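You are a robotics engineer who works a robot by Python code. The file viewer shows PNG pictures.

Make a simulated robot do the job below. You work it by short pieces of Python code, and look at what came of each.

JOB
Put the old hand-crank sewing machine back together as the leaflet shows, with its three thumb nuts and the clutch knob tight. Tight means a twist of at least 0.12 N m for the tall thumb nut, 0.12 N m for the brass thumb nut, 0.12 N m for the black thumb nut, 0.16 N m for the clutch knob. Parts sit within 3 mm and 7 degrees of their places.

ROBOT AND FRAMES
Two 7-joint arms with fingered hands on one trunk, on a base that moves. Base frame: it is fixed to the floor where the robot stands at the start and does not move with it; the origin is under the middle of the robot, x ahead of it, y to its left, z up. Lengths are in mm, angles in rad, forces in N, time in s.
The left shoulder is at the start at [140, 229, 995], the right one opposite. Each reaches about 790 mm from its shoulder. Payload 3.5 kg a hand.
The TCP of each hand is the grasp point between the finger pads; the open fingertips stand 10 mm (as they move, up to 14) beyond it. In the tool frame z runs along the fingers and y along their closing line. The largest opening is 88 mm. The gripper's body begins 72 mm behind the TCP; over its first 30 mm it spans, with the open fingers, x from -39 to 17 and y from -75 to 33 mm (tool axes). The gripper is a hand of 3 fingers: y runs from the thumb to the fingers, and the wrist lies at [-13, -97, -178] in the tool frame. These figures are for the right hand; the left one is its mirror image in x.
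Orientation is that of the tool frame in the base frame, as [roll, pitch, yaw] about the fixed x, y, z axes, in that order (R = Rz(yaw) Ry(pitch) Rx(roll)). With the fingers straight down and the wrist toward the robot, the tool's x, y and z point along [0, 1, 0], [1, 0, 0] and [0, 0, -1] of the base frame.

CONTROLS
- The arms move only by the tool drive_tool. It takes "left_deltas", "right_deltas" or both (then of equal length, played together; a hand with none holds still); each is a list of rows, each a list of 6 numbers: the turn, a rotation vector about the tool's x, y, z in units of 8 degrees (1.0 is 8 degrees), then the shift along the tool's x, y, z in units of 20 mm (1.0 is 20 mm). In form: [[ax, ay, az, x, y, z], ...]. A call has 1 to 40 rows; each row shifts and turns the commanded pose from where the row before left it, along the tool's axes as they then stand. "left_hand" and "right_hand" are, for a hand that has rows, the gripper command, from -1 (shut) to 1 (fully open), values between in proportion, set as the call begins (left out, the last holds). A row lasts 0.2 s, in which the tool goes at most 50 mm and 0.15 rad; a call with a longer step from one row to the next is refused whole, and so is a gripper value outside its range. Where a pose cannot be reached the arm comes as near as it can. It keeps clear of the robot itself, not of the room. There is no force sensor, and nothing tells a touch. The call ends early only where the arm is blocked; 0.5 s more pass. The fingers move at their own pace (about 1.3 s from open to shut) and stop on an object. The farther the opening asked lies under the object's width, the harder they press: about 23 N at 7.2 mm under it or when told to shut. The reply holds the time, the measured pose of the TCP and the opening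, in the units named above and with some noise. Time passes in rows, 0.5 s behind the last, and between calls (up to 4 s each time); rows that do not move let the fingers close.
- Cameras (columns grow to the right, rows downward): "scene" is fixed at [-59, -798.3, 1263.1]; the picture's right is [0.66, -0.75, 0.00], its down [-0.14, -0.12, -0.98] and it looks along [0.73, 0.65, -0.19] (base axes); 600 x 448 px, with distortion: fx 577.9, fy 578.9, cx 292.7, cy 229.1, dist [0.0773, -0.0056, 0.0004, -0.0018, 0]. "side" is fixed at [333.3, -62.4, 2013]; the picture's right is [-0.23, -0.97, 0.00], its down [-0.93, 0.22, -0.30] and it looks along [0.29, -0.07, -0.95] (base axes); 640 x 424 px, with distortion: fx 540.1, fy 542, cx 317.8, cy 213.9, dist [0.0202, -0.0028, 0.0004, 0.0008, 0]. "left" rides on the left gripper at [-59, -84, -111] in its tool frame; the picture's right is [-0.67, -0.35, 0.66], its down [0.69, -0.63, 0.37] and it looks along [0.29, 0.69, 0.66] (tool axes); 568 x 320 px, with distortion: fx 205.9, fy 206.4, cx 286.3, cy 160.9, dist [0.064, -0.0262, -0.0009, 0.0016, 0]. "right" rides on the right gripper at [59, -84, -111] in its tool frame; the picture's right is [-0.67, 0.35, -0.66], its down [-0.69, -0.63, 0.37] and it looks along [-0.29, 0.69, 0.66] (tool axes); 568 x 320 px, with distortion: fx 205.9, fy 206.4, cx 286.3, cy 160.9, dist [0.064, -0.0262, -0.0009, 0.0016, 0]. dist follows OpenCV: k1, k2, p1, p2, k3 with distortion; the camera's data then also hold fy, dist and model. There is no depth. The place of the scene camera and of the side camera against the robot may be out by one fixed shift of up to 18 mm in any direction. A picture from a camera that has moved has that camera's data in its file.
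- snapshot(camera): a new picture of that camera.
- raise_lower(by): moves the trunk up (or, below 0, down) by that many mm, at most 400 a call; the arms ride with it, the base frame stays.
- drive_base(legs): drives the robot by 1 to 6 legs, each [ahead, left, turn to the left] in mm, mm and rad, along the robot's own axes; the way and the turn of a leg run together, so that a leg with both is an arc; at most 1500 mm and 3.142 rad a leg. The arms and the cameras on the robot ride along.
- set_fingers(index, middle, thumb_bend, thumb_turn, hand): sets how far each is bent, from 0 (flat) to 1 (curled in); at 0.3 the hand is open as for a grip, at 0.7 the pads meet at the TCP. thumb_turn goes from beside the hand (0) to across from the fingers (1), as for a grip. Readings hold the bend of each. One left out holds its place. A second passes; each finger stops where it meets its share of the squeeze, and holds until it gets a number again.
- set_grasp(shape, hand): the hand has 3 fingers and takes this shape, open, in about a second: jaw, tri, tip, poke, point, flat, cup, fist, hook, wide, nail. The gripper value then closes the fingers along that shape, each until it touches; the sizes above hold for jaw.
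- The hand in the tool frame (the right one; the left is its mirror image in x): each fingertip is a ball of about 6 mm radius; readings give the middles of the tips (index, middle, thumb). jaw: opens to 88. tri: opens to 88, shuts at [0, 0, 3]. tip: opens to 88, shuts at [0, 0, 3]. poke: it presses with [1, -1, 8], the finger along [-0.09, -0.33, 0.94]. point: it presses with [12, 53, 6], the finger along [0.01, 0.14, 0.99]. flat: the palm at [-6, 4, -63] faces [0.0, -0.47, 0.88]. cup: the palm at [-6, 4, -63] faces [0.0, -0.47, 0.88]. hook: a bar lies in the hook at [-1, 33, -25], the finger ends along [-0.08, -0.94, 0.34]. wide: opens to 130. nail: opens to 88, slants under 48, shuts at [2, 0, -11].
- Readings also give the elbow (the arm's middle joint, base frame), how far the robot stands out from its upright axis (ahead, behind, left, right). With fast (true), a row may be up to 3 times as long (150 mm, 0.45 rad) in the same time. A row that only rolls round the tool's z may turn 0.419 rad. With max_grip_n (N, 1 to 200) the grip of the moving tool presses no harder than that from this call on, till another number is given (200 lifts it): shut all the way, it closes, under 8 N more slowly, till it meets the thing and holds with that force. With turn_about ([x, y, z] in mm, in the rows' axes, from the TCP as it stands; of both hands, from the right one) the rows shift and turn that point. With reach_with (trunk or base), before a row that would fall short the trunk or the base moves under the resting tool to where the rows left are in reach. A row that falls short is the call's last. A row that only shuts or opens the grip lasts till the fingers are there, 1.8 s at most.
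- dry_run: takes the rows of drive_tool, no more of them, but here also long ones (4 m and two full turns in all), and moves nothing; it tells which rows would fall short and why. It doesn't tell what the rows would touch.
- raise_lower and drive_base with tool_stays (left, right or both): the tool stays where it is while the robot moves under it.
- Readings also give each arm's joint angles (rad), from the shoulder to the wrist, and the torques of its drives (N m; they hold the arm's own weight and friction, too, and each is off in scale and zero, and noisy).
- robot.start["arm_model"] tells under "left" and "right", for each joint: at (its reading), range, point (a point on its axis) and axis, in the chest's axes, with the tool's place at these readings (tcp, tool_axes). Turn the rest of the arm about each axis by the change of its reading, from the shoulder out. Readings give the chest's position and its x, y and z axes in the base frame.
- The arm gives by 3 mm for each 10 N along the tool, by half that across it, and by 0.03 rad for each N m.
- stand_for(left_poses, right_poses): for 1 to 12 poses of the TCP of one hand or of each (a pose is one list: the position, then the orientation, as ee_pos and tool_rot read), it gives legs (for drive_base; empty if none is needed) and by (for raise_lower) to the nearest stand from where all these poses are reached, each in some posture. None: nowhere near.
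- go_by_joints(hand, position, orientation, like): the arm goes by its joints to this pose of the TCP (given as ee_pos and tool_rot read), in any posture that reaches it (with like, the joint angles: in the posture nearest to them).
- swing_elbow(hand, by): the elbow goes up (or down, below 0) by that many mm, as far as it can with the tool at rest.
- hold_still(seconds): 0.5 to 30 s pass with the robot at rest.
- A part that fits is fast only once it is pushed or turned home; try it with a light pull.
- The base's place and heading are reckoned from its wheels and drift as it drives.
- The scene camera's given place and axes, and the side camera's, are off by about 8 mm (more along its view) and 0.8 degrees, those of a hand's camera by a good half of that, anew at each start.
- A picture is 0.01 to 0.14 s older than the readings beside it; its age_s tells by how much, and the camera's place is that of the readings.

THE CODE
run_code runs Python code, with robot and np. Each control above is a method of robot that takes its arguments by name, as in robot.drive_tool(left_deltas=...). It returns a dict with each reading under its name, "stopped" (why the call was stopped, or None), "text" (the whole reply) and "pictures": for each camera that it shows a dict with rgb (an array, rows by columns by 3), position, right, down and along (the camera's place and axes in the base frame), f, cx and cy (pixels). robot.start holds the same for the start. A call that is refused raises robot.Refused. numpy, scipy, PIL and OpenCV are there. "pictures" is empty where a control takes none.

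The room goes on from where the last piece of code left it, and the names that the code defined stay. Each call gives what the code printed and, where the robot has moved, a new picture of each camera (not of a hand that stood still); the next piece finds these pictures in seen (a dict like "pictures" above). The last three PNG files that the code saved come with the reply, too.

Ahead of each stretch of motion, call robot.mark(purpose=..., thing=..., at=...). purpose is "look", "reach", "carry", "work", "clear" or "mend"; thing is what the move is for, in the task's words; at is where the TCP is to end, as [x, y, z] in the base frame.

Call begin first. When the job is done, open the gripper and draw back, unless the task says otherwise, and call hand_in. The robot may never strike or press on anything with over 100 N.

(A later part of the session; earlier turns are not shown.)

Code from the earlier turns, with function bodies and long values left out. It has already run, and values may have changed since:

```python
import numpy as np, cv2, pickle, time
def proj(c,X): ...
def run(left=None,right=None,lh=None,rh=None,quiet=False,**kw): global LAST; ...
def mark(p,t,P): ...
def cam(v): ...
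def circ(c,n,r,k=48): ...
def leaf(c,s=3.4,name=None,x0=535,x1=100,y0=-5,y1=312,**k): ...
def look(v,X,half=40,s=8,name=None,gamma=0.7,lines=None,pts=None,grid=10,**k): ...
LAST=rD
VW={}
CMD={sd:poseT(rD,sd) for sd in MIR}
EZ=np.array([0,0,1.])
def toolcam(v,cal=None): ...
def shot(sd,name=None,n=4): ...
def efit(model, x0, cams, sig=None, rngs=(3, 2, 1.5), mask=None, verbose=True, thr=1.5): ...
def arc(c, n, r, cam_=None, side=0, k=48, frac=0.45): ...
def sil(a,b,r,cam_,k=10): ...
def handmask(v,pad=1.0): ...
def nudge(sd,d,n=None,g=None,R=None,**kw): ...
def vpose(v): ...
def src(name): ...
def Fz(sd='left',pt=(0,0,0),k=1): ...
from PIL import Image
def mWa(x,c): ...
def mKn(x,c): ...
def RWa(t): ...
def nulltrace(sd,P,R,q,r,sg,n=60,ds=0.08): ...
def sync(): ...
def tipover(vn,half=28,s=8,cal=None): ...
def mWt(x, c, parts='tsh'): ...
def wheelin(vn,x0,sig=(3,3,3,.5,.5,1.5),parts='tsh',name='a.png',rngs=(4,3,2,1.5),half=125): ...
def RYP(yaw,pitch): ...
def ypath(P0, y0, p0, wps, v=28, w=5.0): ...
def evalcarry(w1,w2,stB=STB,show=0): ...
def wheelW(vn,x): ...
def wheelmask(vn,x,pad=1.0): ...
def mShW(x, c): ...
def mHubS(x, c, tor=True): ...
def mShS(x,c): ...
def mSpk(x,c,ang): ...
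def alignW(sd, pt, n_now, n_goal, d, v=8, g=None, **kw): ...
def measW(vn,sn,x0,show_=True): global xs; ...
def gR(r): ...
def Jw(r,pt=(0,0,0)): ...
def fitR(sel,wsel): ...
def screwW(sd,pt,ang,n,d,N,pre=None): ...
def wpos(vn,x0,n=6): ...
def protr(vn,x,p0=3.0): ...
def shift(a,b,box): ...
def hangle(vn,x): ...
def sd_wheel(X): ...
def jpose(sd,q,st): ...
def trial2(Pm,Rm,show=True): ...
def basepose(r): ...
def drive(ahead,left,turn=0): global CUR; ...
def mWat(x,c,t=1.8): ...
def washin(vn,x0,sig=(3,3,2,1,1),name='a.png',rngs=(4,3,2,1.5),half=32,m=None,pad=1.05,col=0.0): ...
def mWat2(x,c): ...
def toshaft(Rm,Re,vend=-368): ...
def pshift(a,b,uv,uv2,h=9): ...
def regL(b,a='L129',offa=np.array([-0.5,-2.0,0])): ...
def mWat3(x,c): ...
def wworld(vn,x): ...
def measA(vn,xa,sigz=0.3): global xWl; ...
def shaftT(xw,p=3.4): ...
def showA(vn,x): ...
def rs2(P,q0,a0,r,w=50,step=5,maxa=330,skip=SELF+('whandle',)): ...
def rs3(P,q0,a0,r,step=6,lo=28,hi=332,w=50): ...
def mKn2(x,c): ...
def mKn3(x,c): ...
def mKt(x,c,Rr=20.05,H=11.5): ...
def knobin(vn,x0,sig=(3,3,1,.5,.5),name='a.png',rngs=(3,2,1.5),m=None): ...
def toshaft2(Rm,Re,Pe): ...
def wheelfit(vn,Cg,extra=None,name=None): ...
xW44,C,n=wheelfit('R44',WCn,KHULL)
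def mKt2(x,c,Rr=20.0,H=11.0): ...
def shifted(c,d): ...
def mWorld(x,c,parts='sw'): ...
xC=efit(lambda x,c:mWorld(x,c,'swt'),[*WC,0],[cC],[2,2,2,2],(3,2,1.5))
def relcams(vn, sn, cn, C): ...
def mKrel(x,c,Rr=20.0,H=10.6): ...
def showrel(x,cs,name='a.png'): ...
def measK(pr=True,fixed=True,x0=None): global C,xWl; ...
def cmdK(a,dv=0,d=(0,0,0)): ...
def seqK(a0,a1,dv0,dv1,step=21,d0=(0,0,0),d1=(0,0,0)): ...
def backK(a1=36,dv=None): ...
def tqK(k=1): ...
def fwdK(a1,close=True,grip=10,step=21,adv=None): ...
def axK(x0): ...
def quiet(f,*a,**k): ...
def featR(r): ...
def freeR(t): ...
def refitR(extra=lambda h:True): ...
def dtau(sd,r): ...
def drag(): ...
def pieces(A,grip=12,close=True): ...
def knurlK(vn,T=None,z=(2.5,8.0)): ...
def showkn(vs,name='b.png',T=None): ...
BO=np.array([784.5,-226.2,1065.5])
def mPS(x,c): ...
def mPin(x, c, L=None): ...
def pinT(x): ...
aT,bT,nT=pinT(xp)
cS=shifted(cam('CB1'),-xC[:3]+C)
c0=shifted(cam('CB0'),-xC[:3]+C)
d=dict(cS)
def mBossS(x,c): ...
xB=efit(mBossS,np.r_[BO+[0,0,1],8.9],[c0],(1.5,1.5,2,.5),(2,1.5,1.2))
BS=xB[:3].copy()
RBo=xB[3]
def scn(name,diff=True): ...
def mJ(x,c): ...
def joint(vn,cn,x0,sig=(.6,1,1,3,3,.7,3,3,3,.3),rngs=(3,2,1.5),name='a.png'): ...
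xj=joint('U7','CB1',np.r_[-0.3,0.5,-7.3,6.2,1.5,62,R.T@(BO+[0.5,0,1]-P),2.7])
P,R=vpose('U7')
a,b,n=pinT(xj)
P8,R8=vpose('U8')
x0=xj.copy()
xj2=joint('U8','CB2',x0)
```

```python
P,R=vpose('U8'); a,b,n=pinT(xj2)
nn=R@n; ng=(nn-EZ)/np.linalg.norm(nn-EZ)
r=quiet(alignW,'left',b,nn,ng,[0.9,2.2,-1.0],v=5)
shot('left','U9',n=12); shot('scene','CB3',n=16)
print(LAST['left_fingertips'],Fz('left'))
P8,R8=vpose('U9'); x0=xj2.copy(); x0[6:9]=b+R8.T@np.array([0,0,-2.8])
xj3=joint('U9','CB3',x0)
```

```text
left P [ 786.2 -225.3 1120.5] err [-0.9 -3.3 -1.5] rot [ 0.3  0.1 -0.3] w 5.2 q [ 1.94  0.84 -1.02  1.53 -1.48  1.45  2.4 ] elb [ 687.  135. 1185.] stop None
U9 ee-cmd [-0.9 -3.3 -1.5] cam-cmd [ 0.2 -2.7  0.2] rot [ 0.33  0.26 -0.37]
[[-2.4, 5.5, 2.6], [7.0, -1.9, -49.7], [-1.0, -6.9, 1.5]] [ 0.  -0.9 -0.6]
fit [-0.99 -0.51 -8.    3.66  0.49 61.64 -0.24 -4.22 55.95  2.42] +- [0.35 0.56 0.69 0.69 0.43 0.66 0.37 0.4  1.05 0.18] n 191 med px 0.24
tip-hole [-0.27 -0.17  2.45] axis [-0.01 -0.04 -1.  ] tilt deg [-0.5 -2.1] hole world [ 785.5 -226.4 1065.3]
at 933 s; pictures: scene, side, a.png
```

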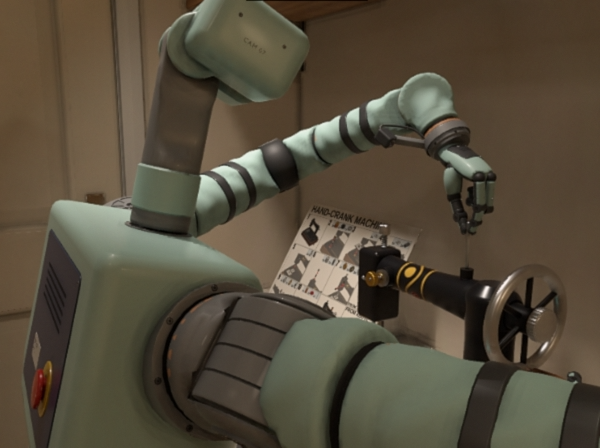

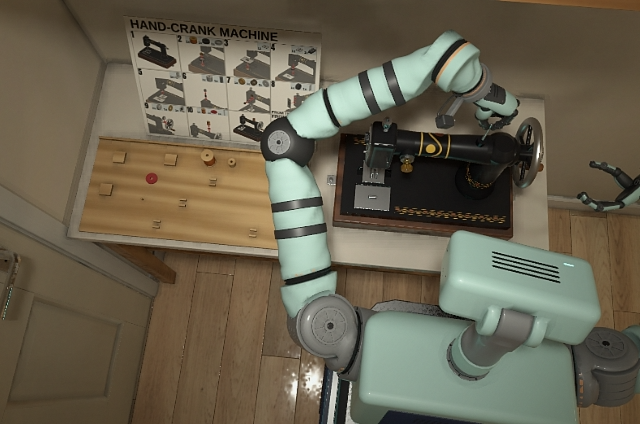

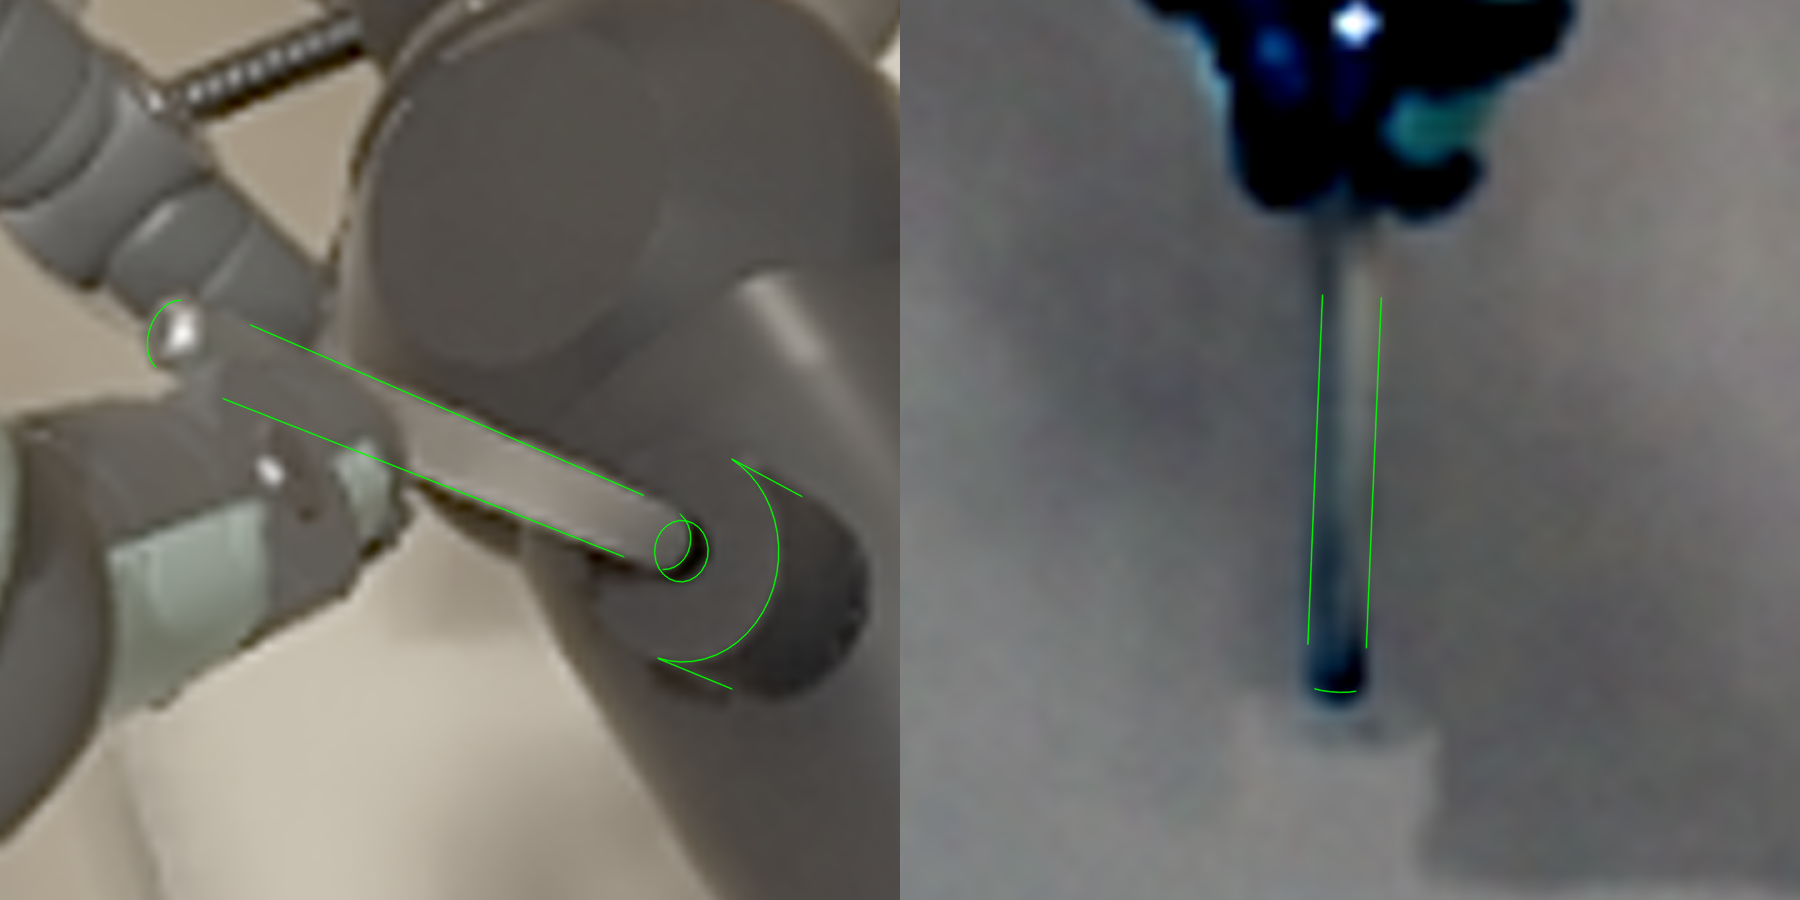

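```python
r=quiet(nudge,'left',[0.2,0.1,-5],n=3)
shot('left','U10',n=12); shot('scene','CB4',n=16)
print(LAST['left_fingertips'],Fz('left'))
x0=xj3.copy(); x0[8]-=5; x0[7]+=0.5
xj4=joint('U10','CB4',x0,sig=(.6,1,1,3,3,.3,2,2,1.5,.1))
```

```text
left P [ 788.  -226.1 1117.5] err [ 0.8 -4.1  0.5] rot [ 0.3  0.1 -0.3] w 5.2 q [ 1.93  0.84 -1.02  1.54 -1.48  1.44  2.41] elb [ 689.  136. 1184.] stop None
U10 ee-cmd [ 0.8 -4.1  0.5] cam-cmd [-0.8 -2.6 -0.3] rot [ 0.29  0.2  -0.31]
[[-2.4, 5.5, 2.6], [7.0, -1.9, -49.7], [-1.0, -6.9, 1.5]] [0.3 0.  1.3]
fit [-1.23 -0.64 -8.95  3.52  1.88 61.54  0.31 -3.54 52.6   2.41] +- [0.32 0.54 0.7  0.69 0.41 0.29 0.3  0.34 0.83 0.09] n 172 med px 0.13
tip-hole [0.13 0.22 0.11] axis [ 0.02 -0.04 -1.  ] tilt deg [ 0.9 -2.2] hole world [ 786.7 -227.1 1064.4]
at 934 s; pictures: scene, left, side, a.png
```

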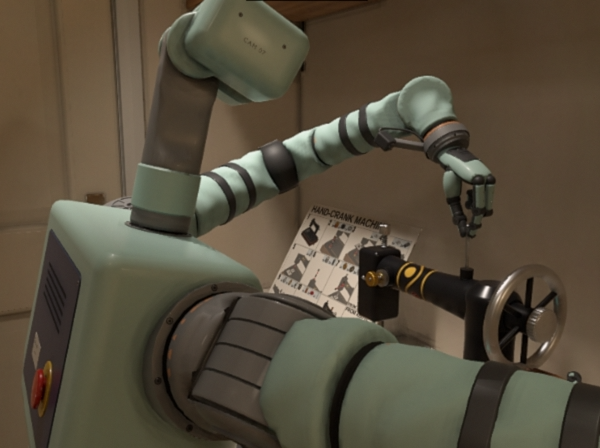

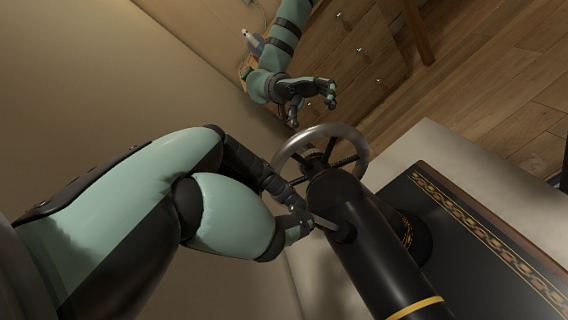

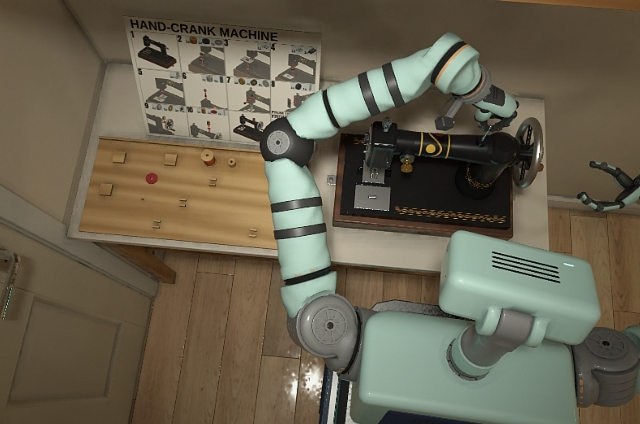

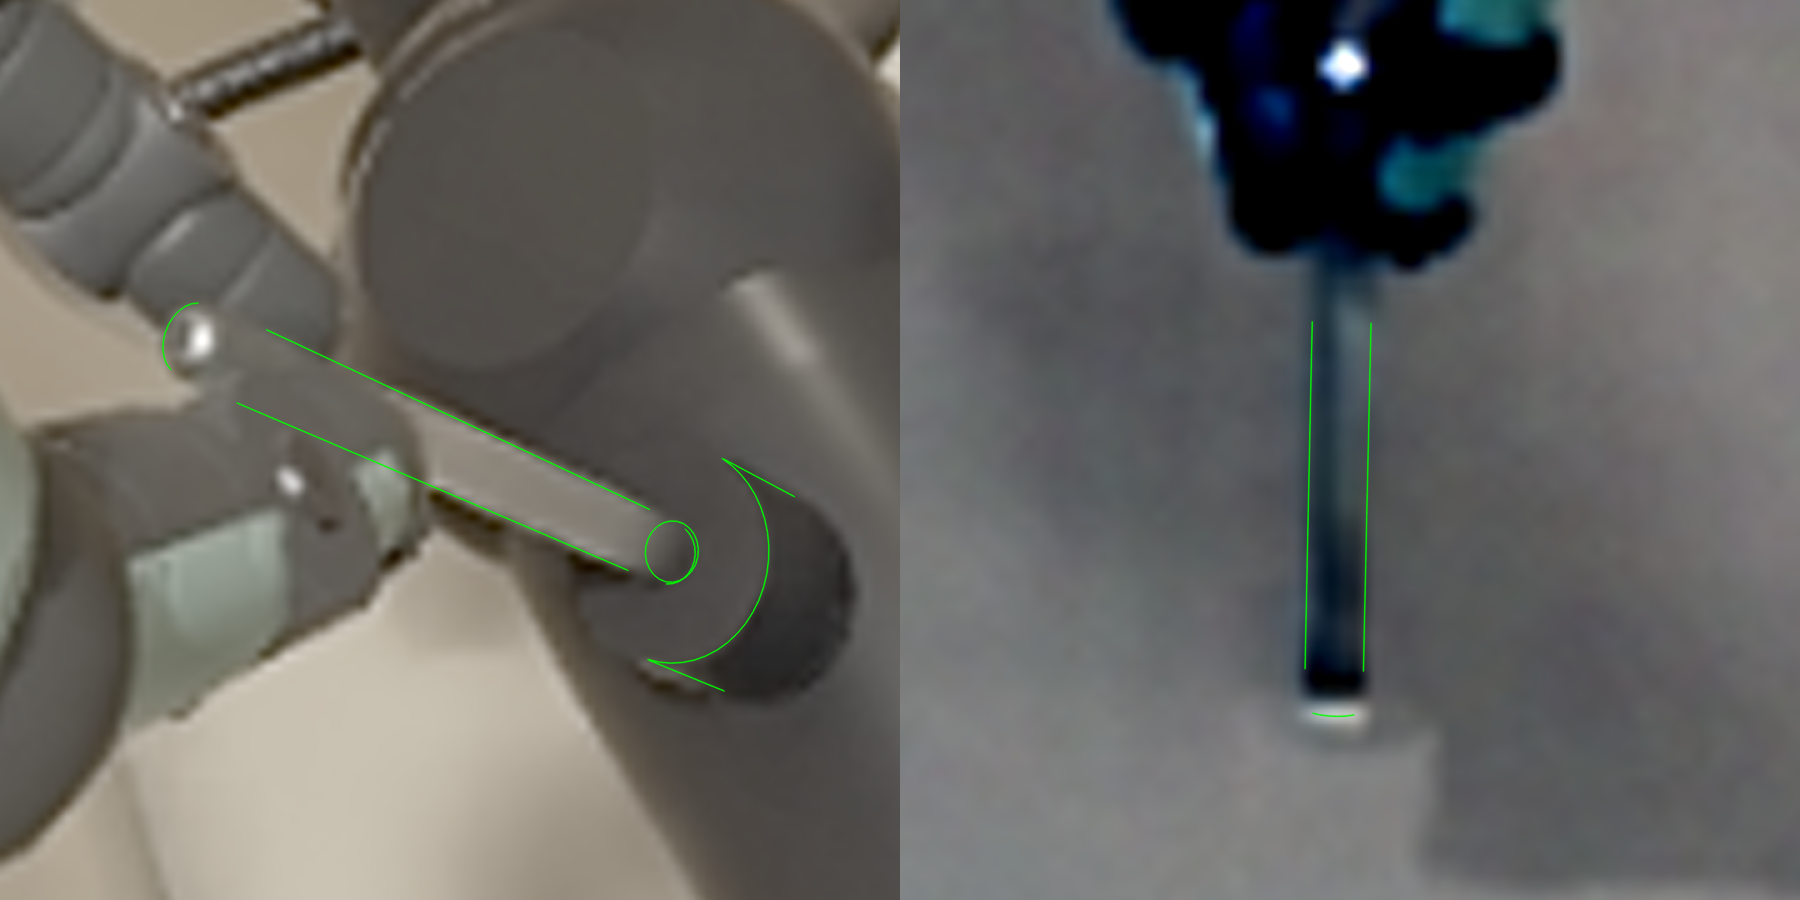

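```python
def hl(cn,z0):
    c=scn(cn); p=proj(c,np.array([0,0,z0])); g=c['f32'].min(2); x0,y0=int(round(p[0])),int(round(p[1])); W=g[y0-5:y0+6,x0-4:x0+5]; j,i=np.unravel_index(W.argmax(),W.shape); j+=y0-5; i+=x0-4
    W=g[j-1:j+2,i-1:i+2]; W=W-W.min(); u=i+(W.sum(0)@[-1,0,1])/W.sum(); v=j+(W.sum(1)@[-1,0,1])/W.sum()
    zs=np.arange(20,90,0.02); U=proj(c,np.c_[0*zs,0*zs,zs]); k=np.argmin(np.abs(U[:,1]-v)); return round(zs[k],2),round((u-U[k,0])*1.4,2),int(g[j,i])
print([hl(k,z) for k,z in (('CB1',73),('CB2',65),('CB3',63.5),('CB4',61))])
mark('work','spool pin',BO+[0,0,38])
r=quiet(run,left=[(CMD['left'][0]+d,CMD['left'][1]) for d in ([0.5,-1.3,-0.7],[0.7,-1.8,-2.8],[0.7,-1.8,-5])])
shot('left','U11',n=12); shot('scene','CB5',n=16)
print(LAST['left_fingertips'],Fz('left'),hl('CB5',57))
x0=xj4.copy(); x0[8]-=4; x0[7]-=1.5; x0[3]+=2
xj5=joint('U11','CB5',x0,sig=(.6,1,1,3,3,.3,2,2,1.5,.1))
```

```text
[(np.float64(73.28), np.float64(-1.51), 86), (np.float64(65.44), np.float64(-1.15), 136), (np.float64(63.98), np.float64(-2.25), 129), (np.float64(60.2), np.float64(-2.98), 139)]
left P [ 787.1 -226.8 1112.6] err [-0.9 -3.1  0.6] rot [ 0.3  0.1 -0.3] w 5.5 q [ 1.92  0.84 -1.02  1.55 -1.48  1.43  2.42] elb [ 690.  135. 1180.] stop None
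U11 ee-cmd [-0.9 -3.1  0.6] cam-cmd [-1.7 -2.2  0.2] rot [ 0.3   0.27 -0.32]
[[-2.4, 5.5, 2.6], [7.0, -1.9, -49.7], [-1.0, -6.9, 1.5]] [ 0.1 -0.3  2.5] (np.float64(56.02), np.float64(-1.61), 143)
fit [-1.09 -0.36 -9.35  5.12  1.85 61.46  0.38 -4.52 48.29  2.4 ] +- [0.3  0.49 0.65 0.72 0.41 0.29 0.33 0.32 0.75 0.09] n 191 med px 0.15
tip-hole [ 0.08 -0.05 -3.61] axis [ 0.01 -0.01 -1.  ] tilt deg [ 0.9 -0.6] hole world [ 786.2 -226.7 1063.9]
at 935 s; pictures: scene, left, side, a.png
```

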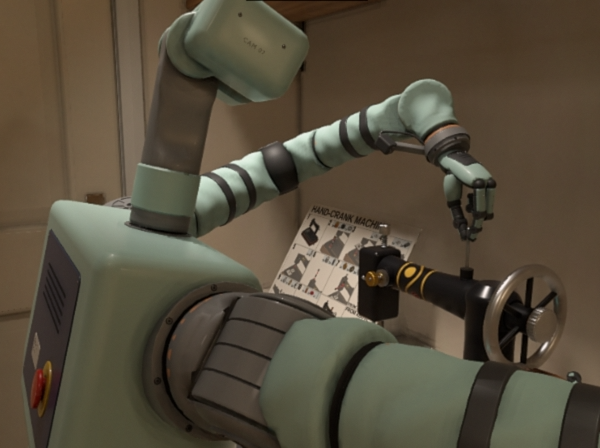

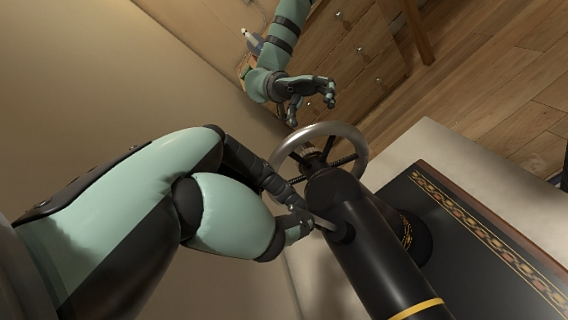

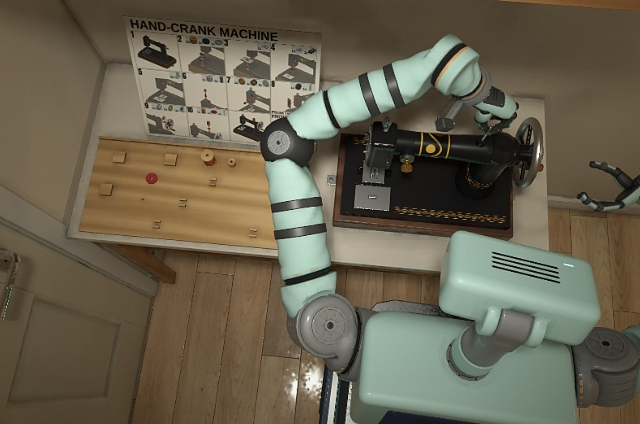

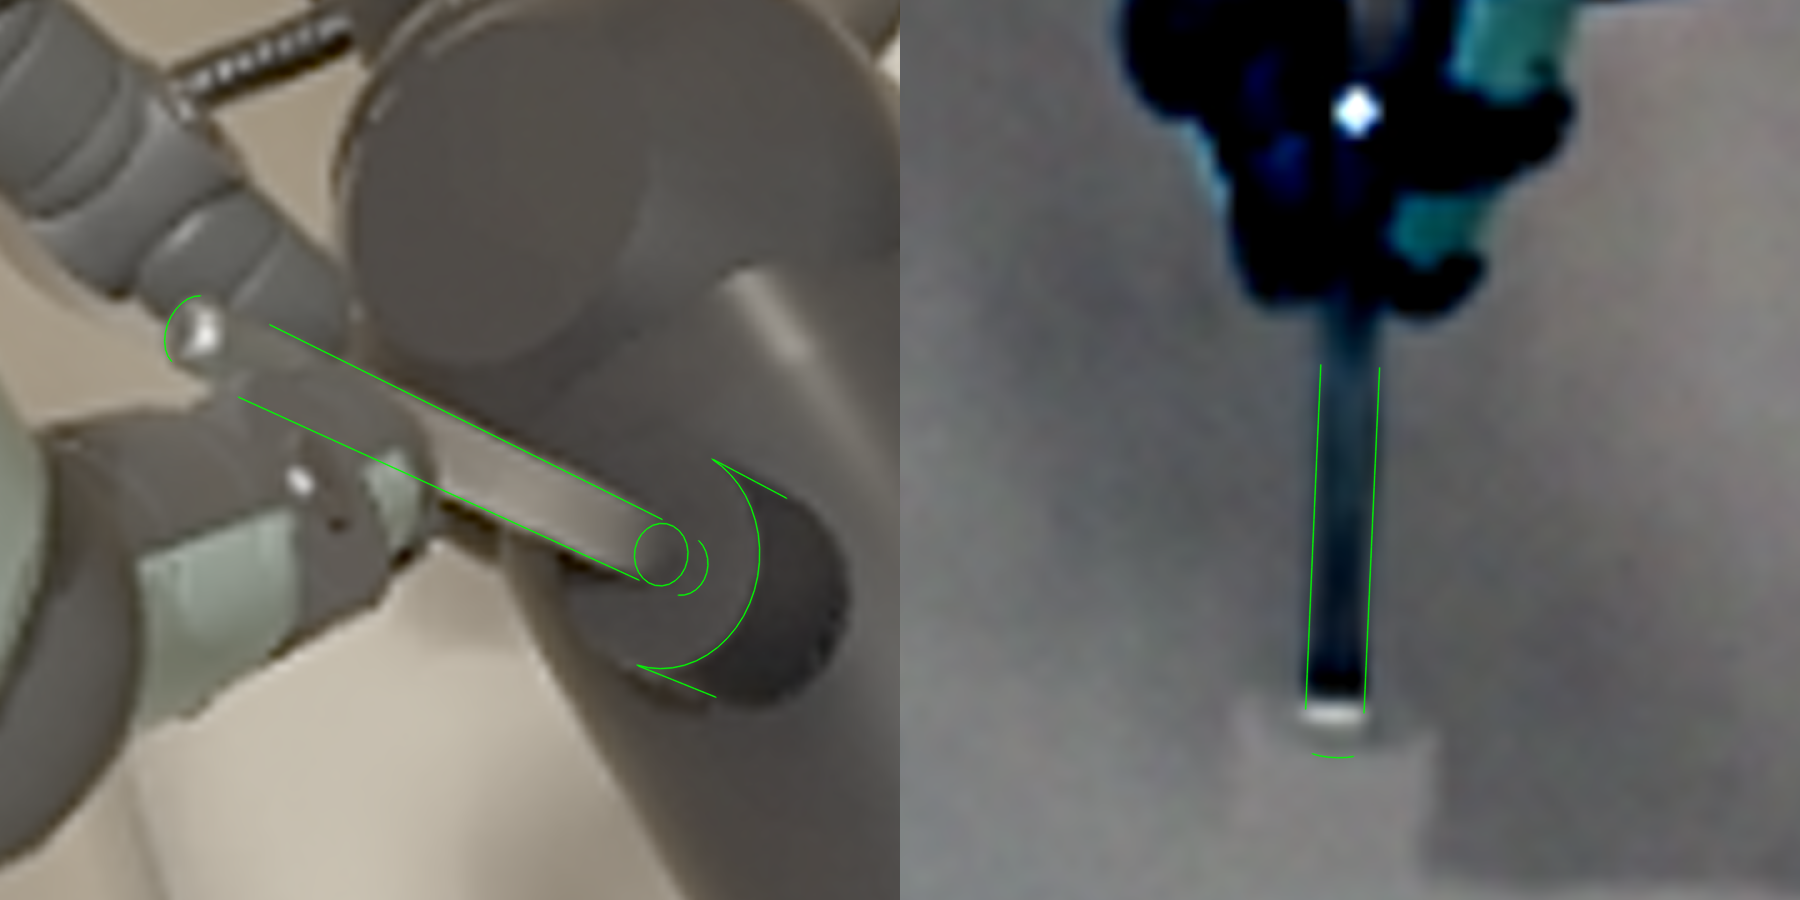

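```python
r=quiet(nudge,'left',[0,0,-6],n=3)
shot('scene','CB6',n=12); F=Fz('left'); h=hl('CB6',51); print(LAST['left_fingertips'],F,h)
if F[2]<6 and h[0]<52:
    r=quiet(nudge,'left',[0,0,-5],n=3)
    shot('scene','CB7',n=12); F=Fz('left'); h=hl('CB7',47); print(LAST['left_fingertips'],F,h)
shot('left','U12',n=12)
look(toolcam('U12'),np.array([0,0,18.]),40,12,'a.png',grid=0,gamma=0.5)
```

```text
left P [ 786.5 -228.1 1108.8] err [-1.5 -4.3  2.8] rot [ 0.1  0.1 -0.3] w 5.5 q [ 1.92  0.84 -1.03  1.55 -1.49  1.42  2.42] elb [ 692.  136. 1177.] stop None
[[-2.4, 5.5, 2.6], [7.0, -1.9, -49.7], [-1.0, -6.9, 1.5]] [0.2 1.  8. ] (np.float64(53.44), np.float64(-0.02), 138)
U12 ee-cmd [-1.5 -4.3  2.8] cam-cmd [-0.3 -2.7  2.4] rot [ 0.21  0.09 -0.33]
at 936 s; pictures: scene, left, side, a.png
```

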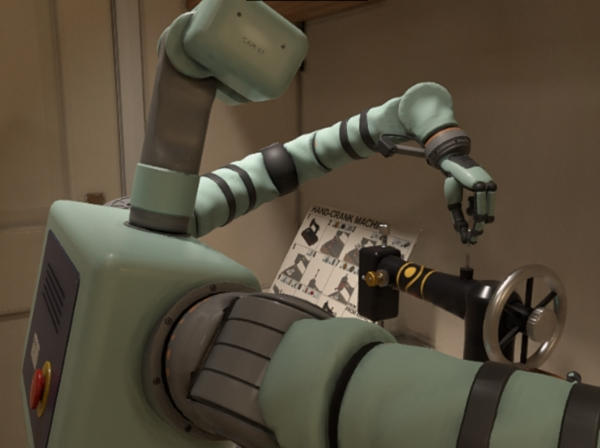

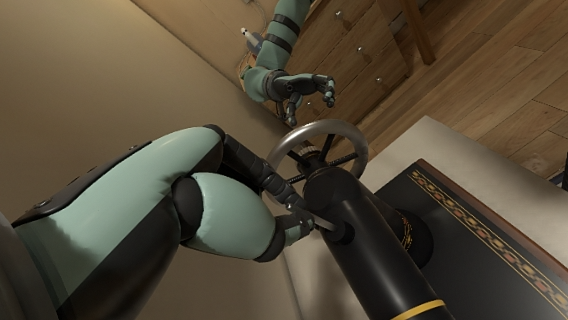

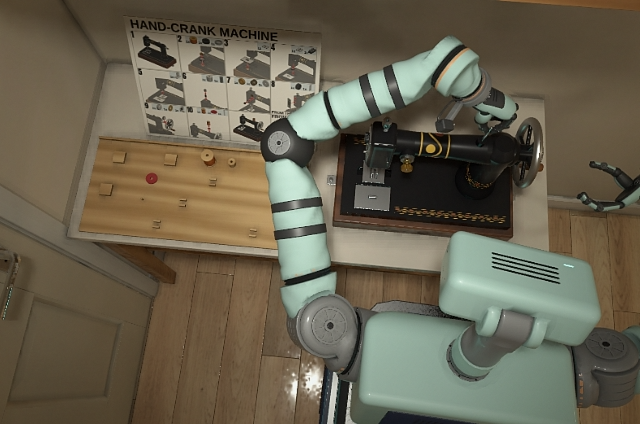

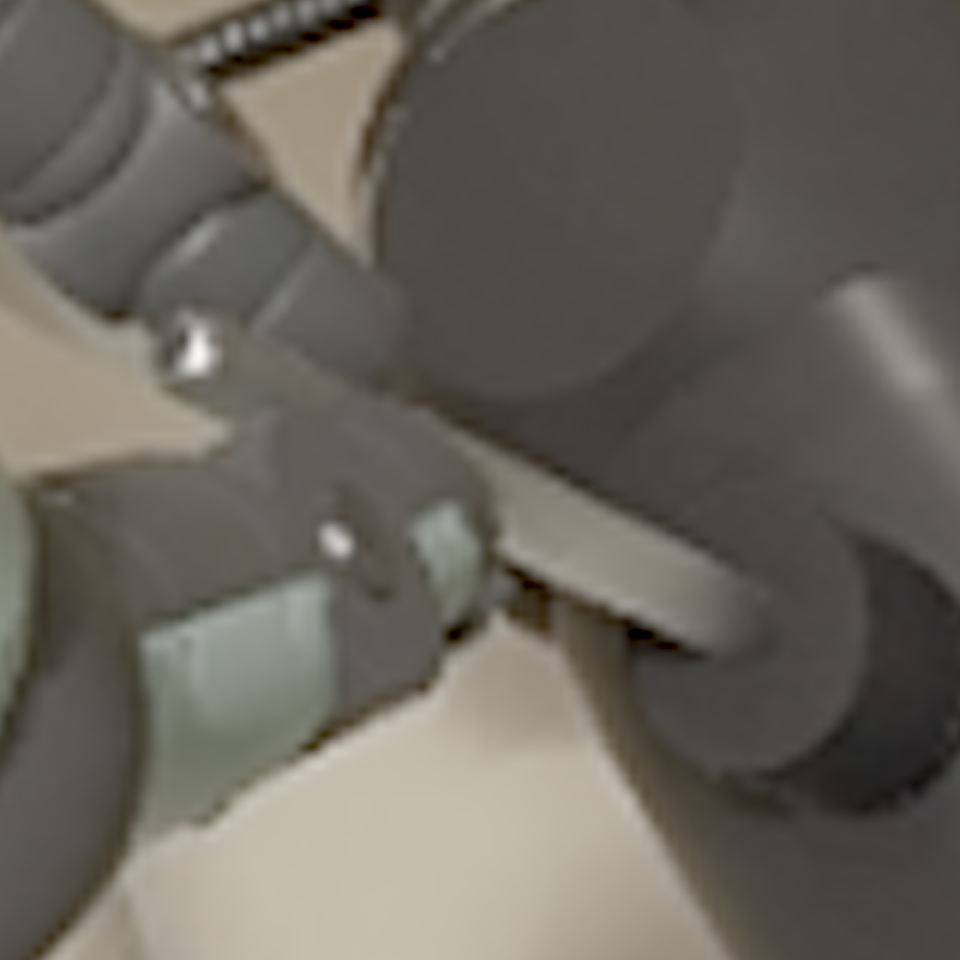

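```python
Pc,Rc=CMD['left']
r=quiet(run,left=[(Pc+[0,0,d],Rc) for d in (0,0,0,-2,-4,-6)],lh=-1,max_grip_n=20)
shot('scene','CB7',n=12); F=Fz('left'); h=hl('CB7',50); print(LAST['left_fingertips'],F,h)
shot('left','U13',n=12)
look(toolcam('U13'),np.array([0,0,18.]),40,12,'a.png',grid=0,gamma=0.5)
```

```text
left P [ 786.3 -226.9 1103.5] err [-1.7 -3.1  3.5] rot [ 0.1 -0.  -0.2] w 3.5 q [ 1.9   0.84 -1.03  1.56 -1.49  1.4   2.42] elb [ 687.  132. 1173.] stop None
[[-0.8, 4.7, 2.9], [7.4, -2.3, -49.1], [-1.4, -5.1, 1.0]] [-0.  -0.4 10.2] (np.float64(49.3), np.float64(0.11), 112)
U13 ee-cmd [-1.7 -3.1  3.5] cam-cmd [-1.9 -1.8  4. ] rot [ 0.16  0.05 -0.28]
at 938 s; pictures: scene, left, side, a.png
```

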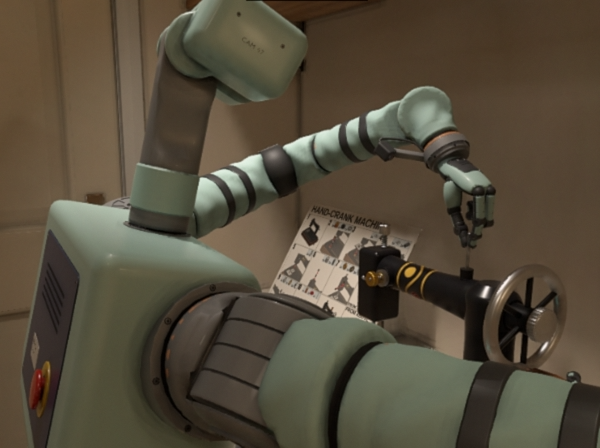

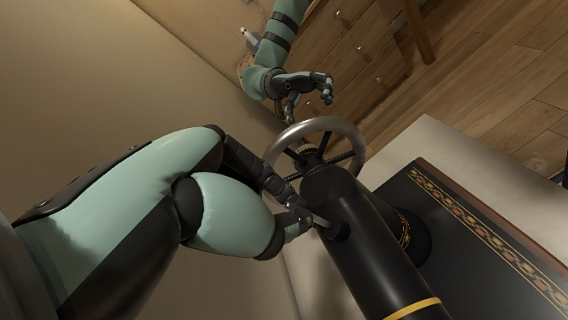

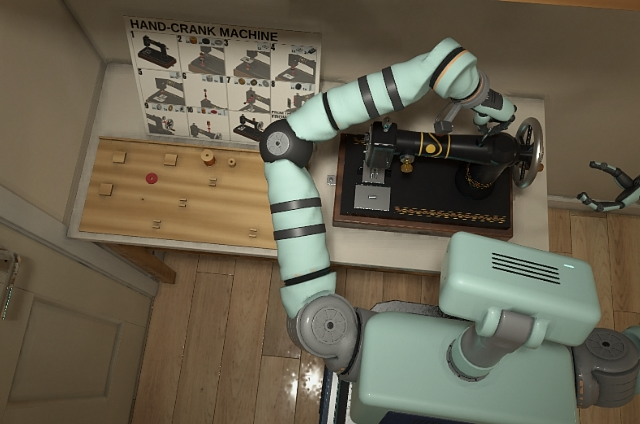

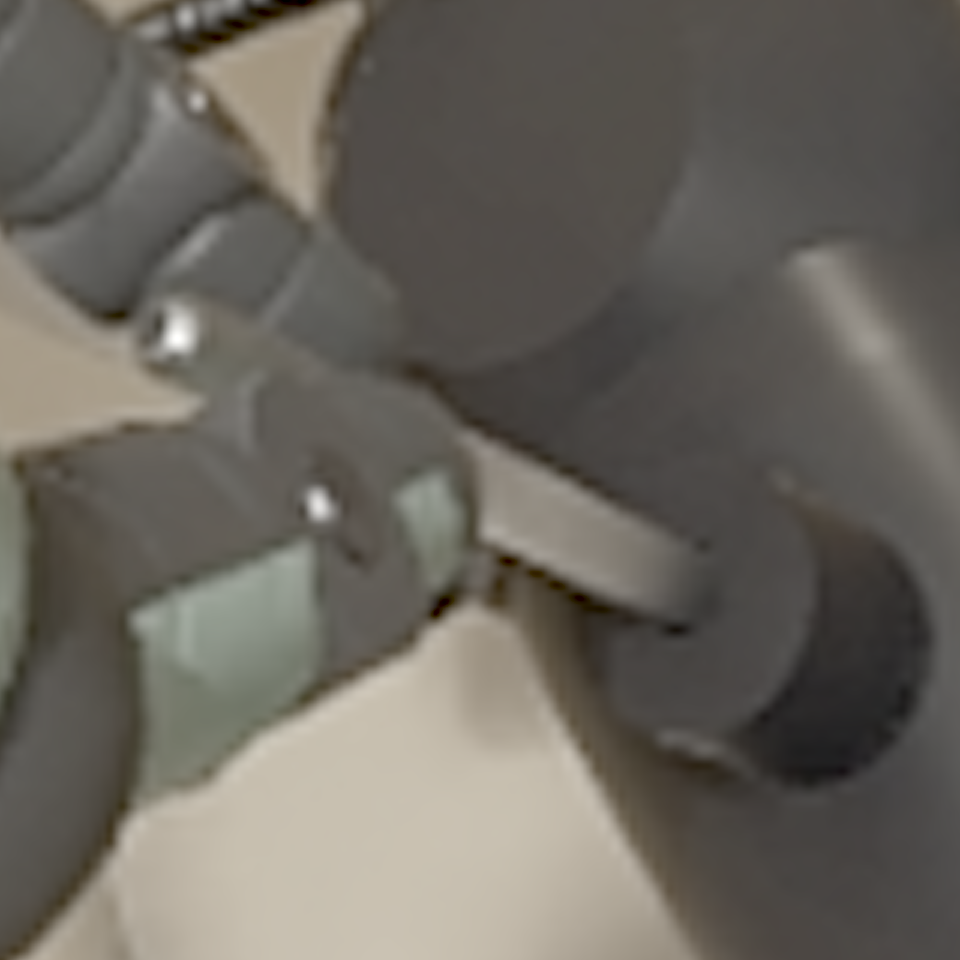

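```python
r=quiet(nudge,'left',[0,0,-7],n=3)
shot('scene','CB8',n=12); F=Fz('left'); h=hl('CB8',47); print(LAST['left_fingertips'],F,h)
shot('left','U14',n=12)
look(toolcam('U14'),np.array([0,0,18.]),40,12,'a.png',grid=0,gamma=0.5)
```

```text
left P [ 786.5 -228.4 1100.5] err [-1.5 -4.7  7.5] rot [ 0.  -0.  -0.2] w 3.9 q [ 1.89  0.84 -1.03  1.57 -1.49  1.4   2.43] elb [ 691.  134. 1172.] stop None
[[-0.8, 4.7, 2.9], [7.4, -2.3, -49.1], [-1.4, -5.1, 1.0]] [-0.4  1.7 14.8] (np.float64(49.02), np.float64(0.73), 136)
U14 ee-cmd [-1.5 -4.7  7.5] cam-cmd [-0.4 -3.6  6.5] rot [ 0.14  0.19 -0.32]
at 939 s; pictures: scene, left, side, a.png
```

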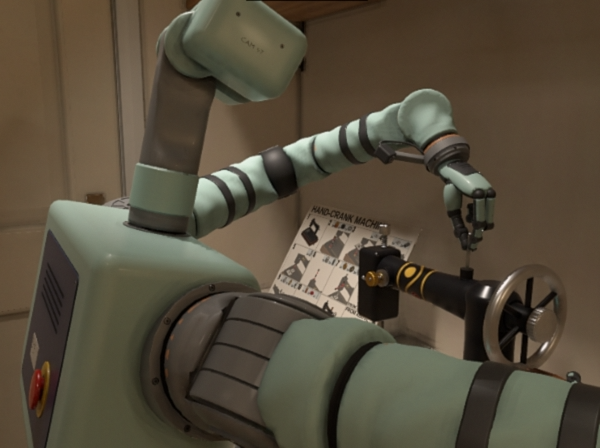

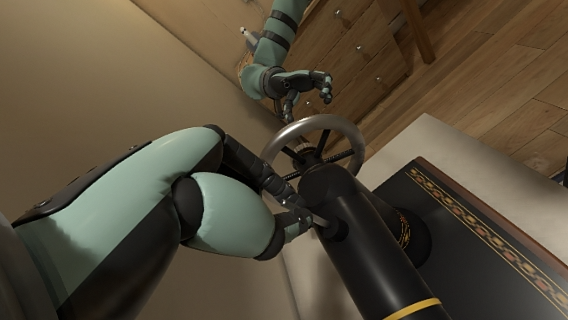

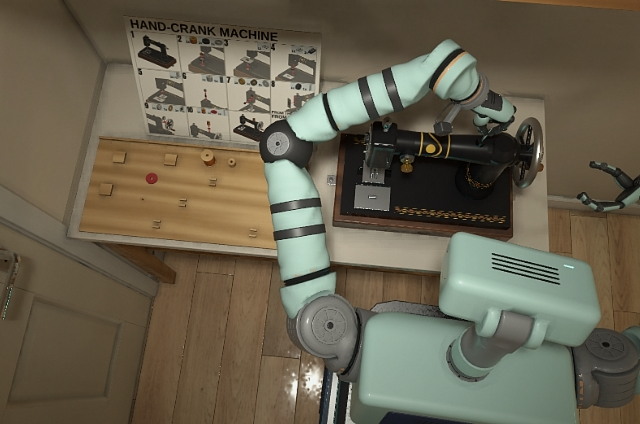

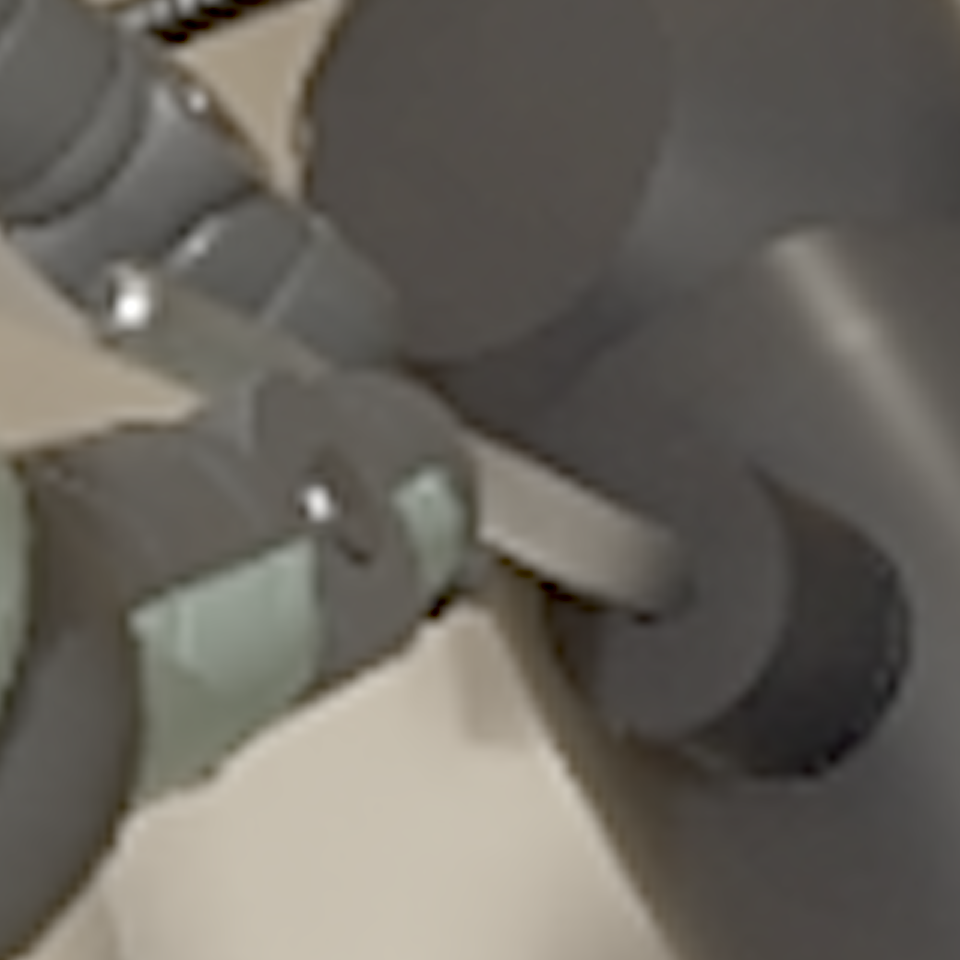

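```python
ims=[]
for k in ['L96','L97','L98','L95']:
    ims.append(leaf(k,s=24,x0=268,x1=248,y0=68,y1=92,auto=True,gamma=1.0))
Image.fromarray(np.hstack(ims)).save('a.png')
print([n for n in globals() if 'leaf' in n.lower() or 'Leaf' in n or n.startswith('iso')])
```

```text
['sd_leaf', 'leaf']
at 939 s; pictures: a.png
```

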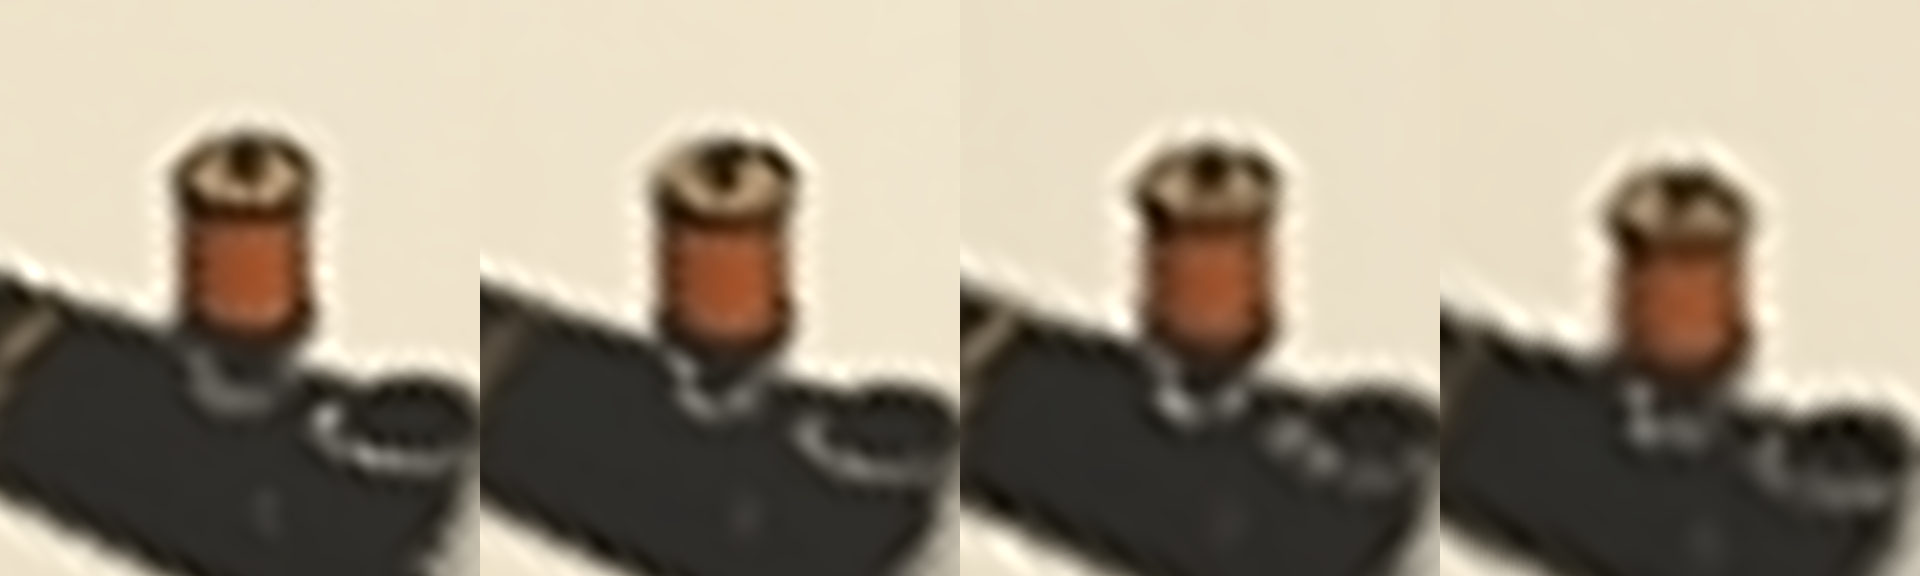

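```python
Pc,Rc=CMD['left']
r=quiet(run,left=[(Pc+[0,0.4*d/9,d],Rc) for d in (3.5,7,9.3)],lh=-1,max_grip_n=6)
shot('scene','CB9',n=12); F=Fz('left'); h=hl('CB9',49); print(LAST['left_fingertips'],F,h)
```

```text
left P [ 787.9 -226.6 1103.6] err [-0.1 -3.3  1.3] rot [ 0.2  0.1 -0.3] w 3.4 q [ 1.9   0.84 -1.03  1.56 -1.49  1.41  2.42] elb [ 689.  136. 1173.] stop None
[[-1.2, 6.0, 2.9], [6.6, -2.4, -49.8], [-0.6, -6.3, 1.3]] [-0.2  0.1 -0.9] (np.float64(49.38), np.float64(0.2), 135)
at 940 s; pictures: scene, left, side
```

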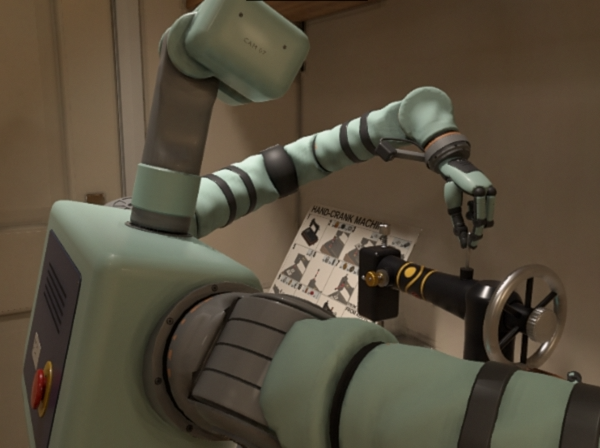

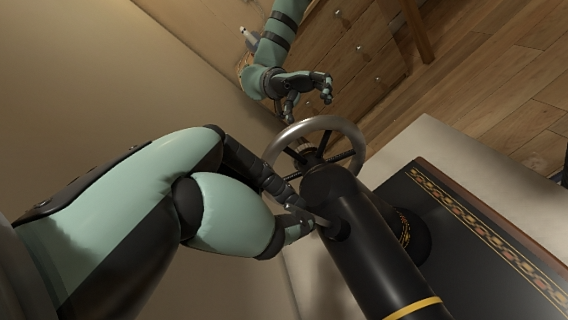

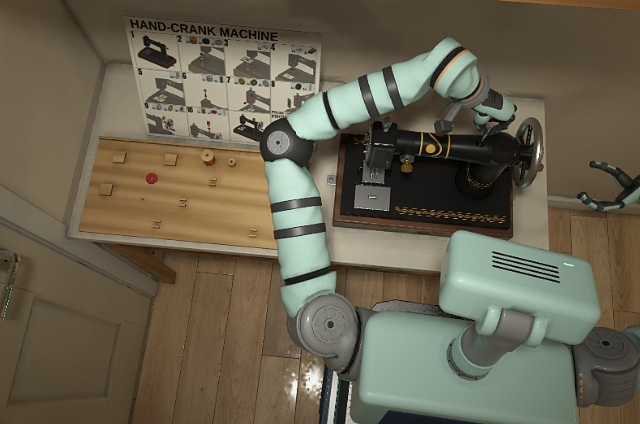

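```python
r=quiet(nudge,'left',[0,0,2.5],n=1)
shot('scene','CB10',n=12); F=Fz('left'); h=hl('CB10',49); print(LAST['left_fingertips'],F,h)
shot('left','U15',n=12)
def mPB(x,c):
    # upright pin in its boss: x[:3] hole centre in the tool frame, x[3] height of the pin
    B=np.array(x[:3]); n=c['up']; t=B+n*x[3]
    return sil(B+n*0.5,t-n*2,2.5,c,30)+[arc(t-0.6*n,n,2.3,c,-1,frac=0.42,k=24),arc(B,n,RBo,c,1,frac=0.45)]+sil(B,B-n*14,RBo,c,8)
def pinfit(vn,x0,sig=(2,2,2,1),name='a.png',m=None,rngs=(3,2,1.5),half=45):
    m=m or mPB; P,R=vpose(vn); cl=toolcam(vn); cl['up']=R.T@EZ; cl['mask']=handmask(vn,1.02); cl['f32']=255*(cl['f32']/255)**0.5
    x=efit(m,x0,[cl],sig,rngs); B=x[:3]; t=B+cl['up']*x[3]
    if name: Image.fromarray(np.hstack([look(cl,(t+B)/2,half,430/half,grid=0,gamma=1),look(cl,(t+B)/2,half,430/half,grid=0,gamma=1,lines=m(x,cl))])).save(name)
    print('pin top in tool',t.round(2),'hole world',(P+R@B).round(1)); return x,t
P,R=vpose('U15'); xq,tq_=pinfit('U15',np.r_[R.T@(np.array([786.2,-226.7,1064.8])-P),50])
```

```text
left P [ 787.3 -227.2 1105.1] err [-0.7 -3.9  0.3] rot [ 0.2  0.1 -0.3] w 2.4 q [ 1.91  0.84 -1.03  1.56 -1.49  1.41  2.43] elb [ 689.  136. 1173.] stop None
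[[-1.2, 6.0, 2.9], [6.6, -2.4, -49.8], [-0.6, -6.3, 1.3]] [-0.   0.9 -2. ] (np.float64(49.36), np.float64(0.12), 128)
U15 ee-cmd [-0.7 -3.9  0.3] cam-cmd [-1.1 -3.1 -2.1] rot [ 0.32  0.24 -0.38]
fit [-0.98 -4.58 37.39 50.27] +- [0.51 0.61 1.42 0.68] n 71 med px 0.24
pin top in tool [ -1.83   0.44 -12.62] hole world [ 785.4 -225.9 1066.3]
at 940 s; pictures: scene, side, a.png
```

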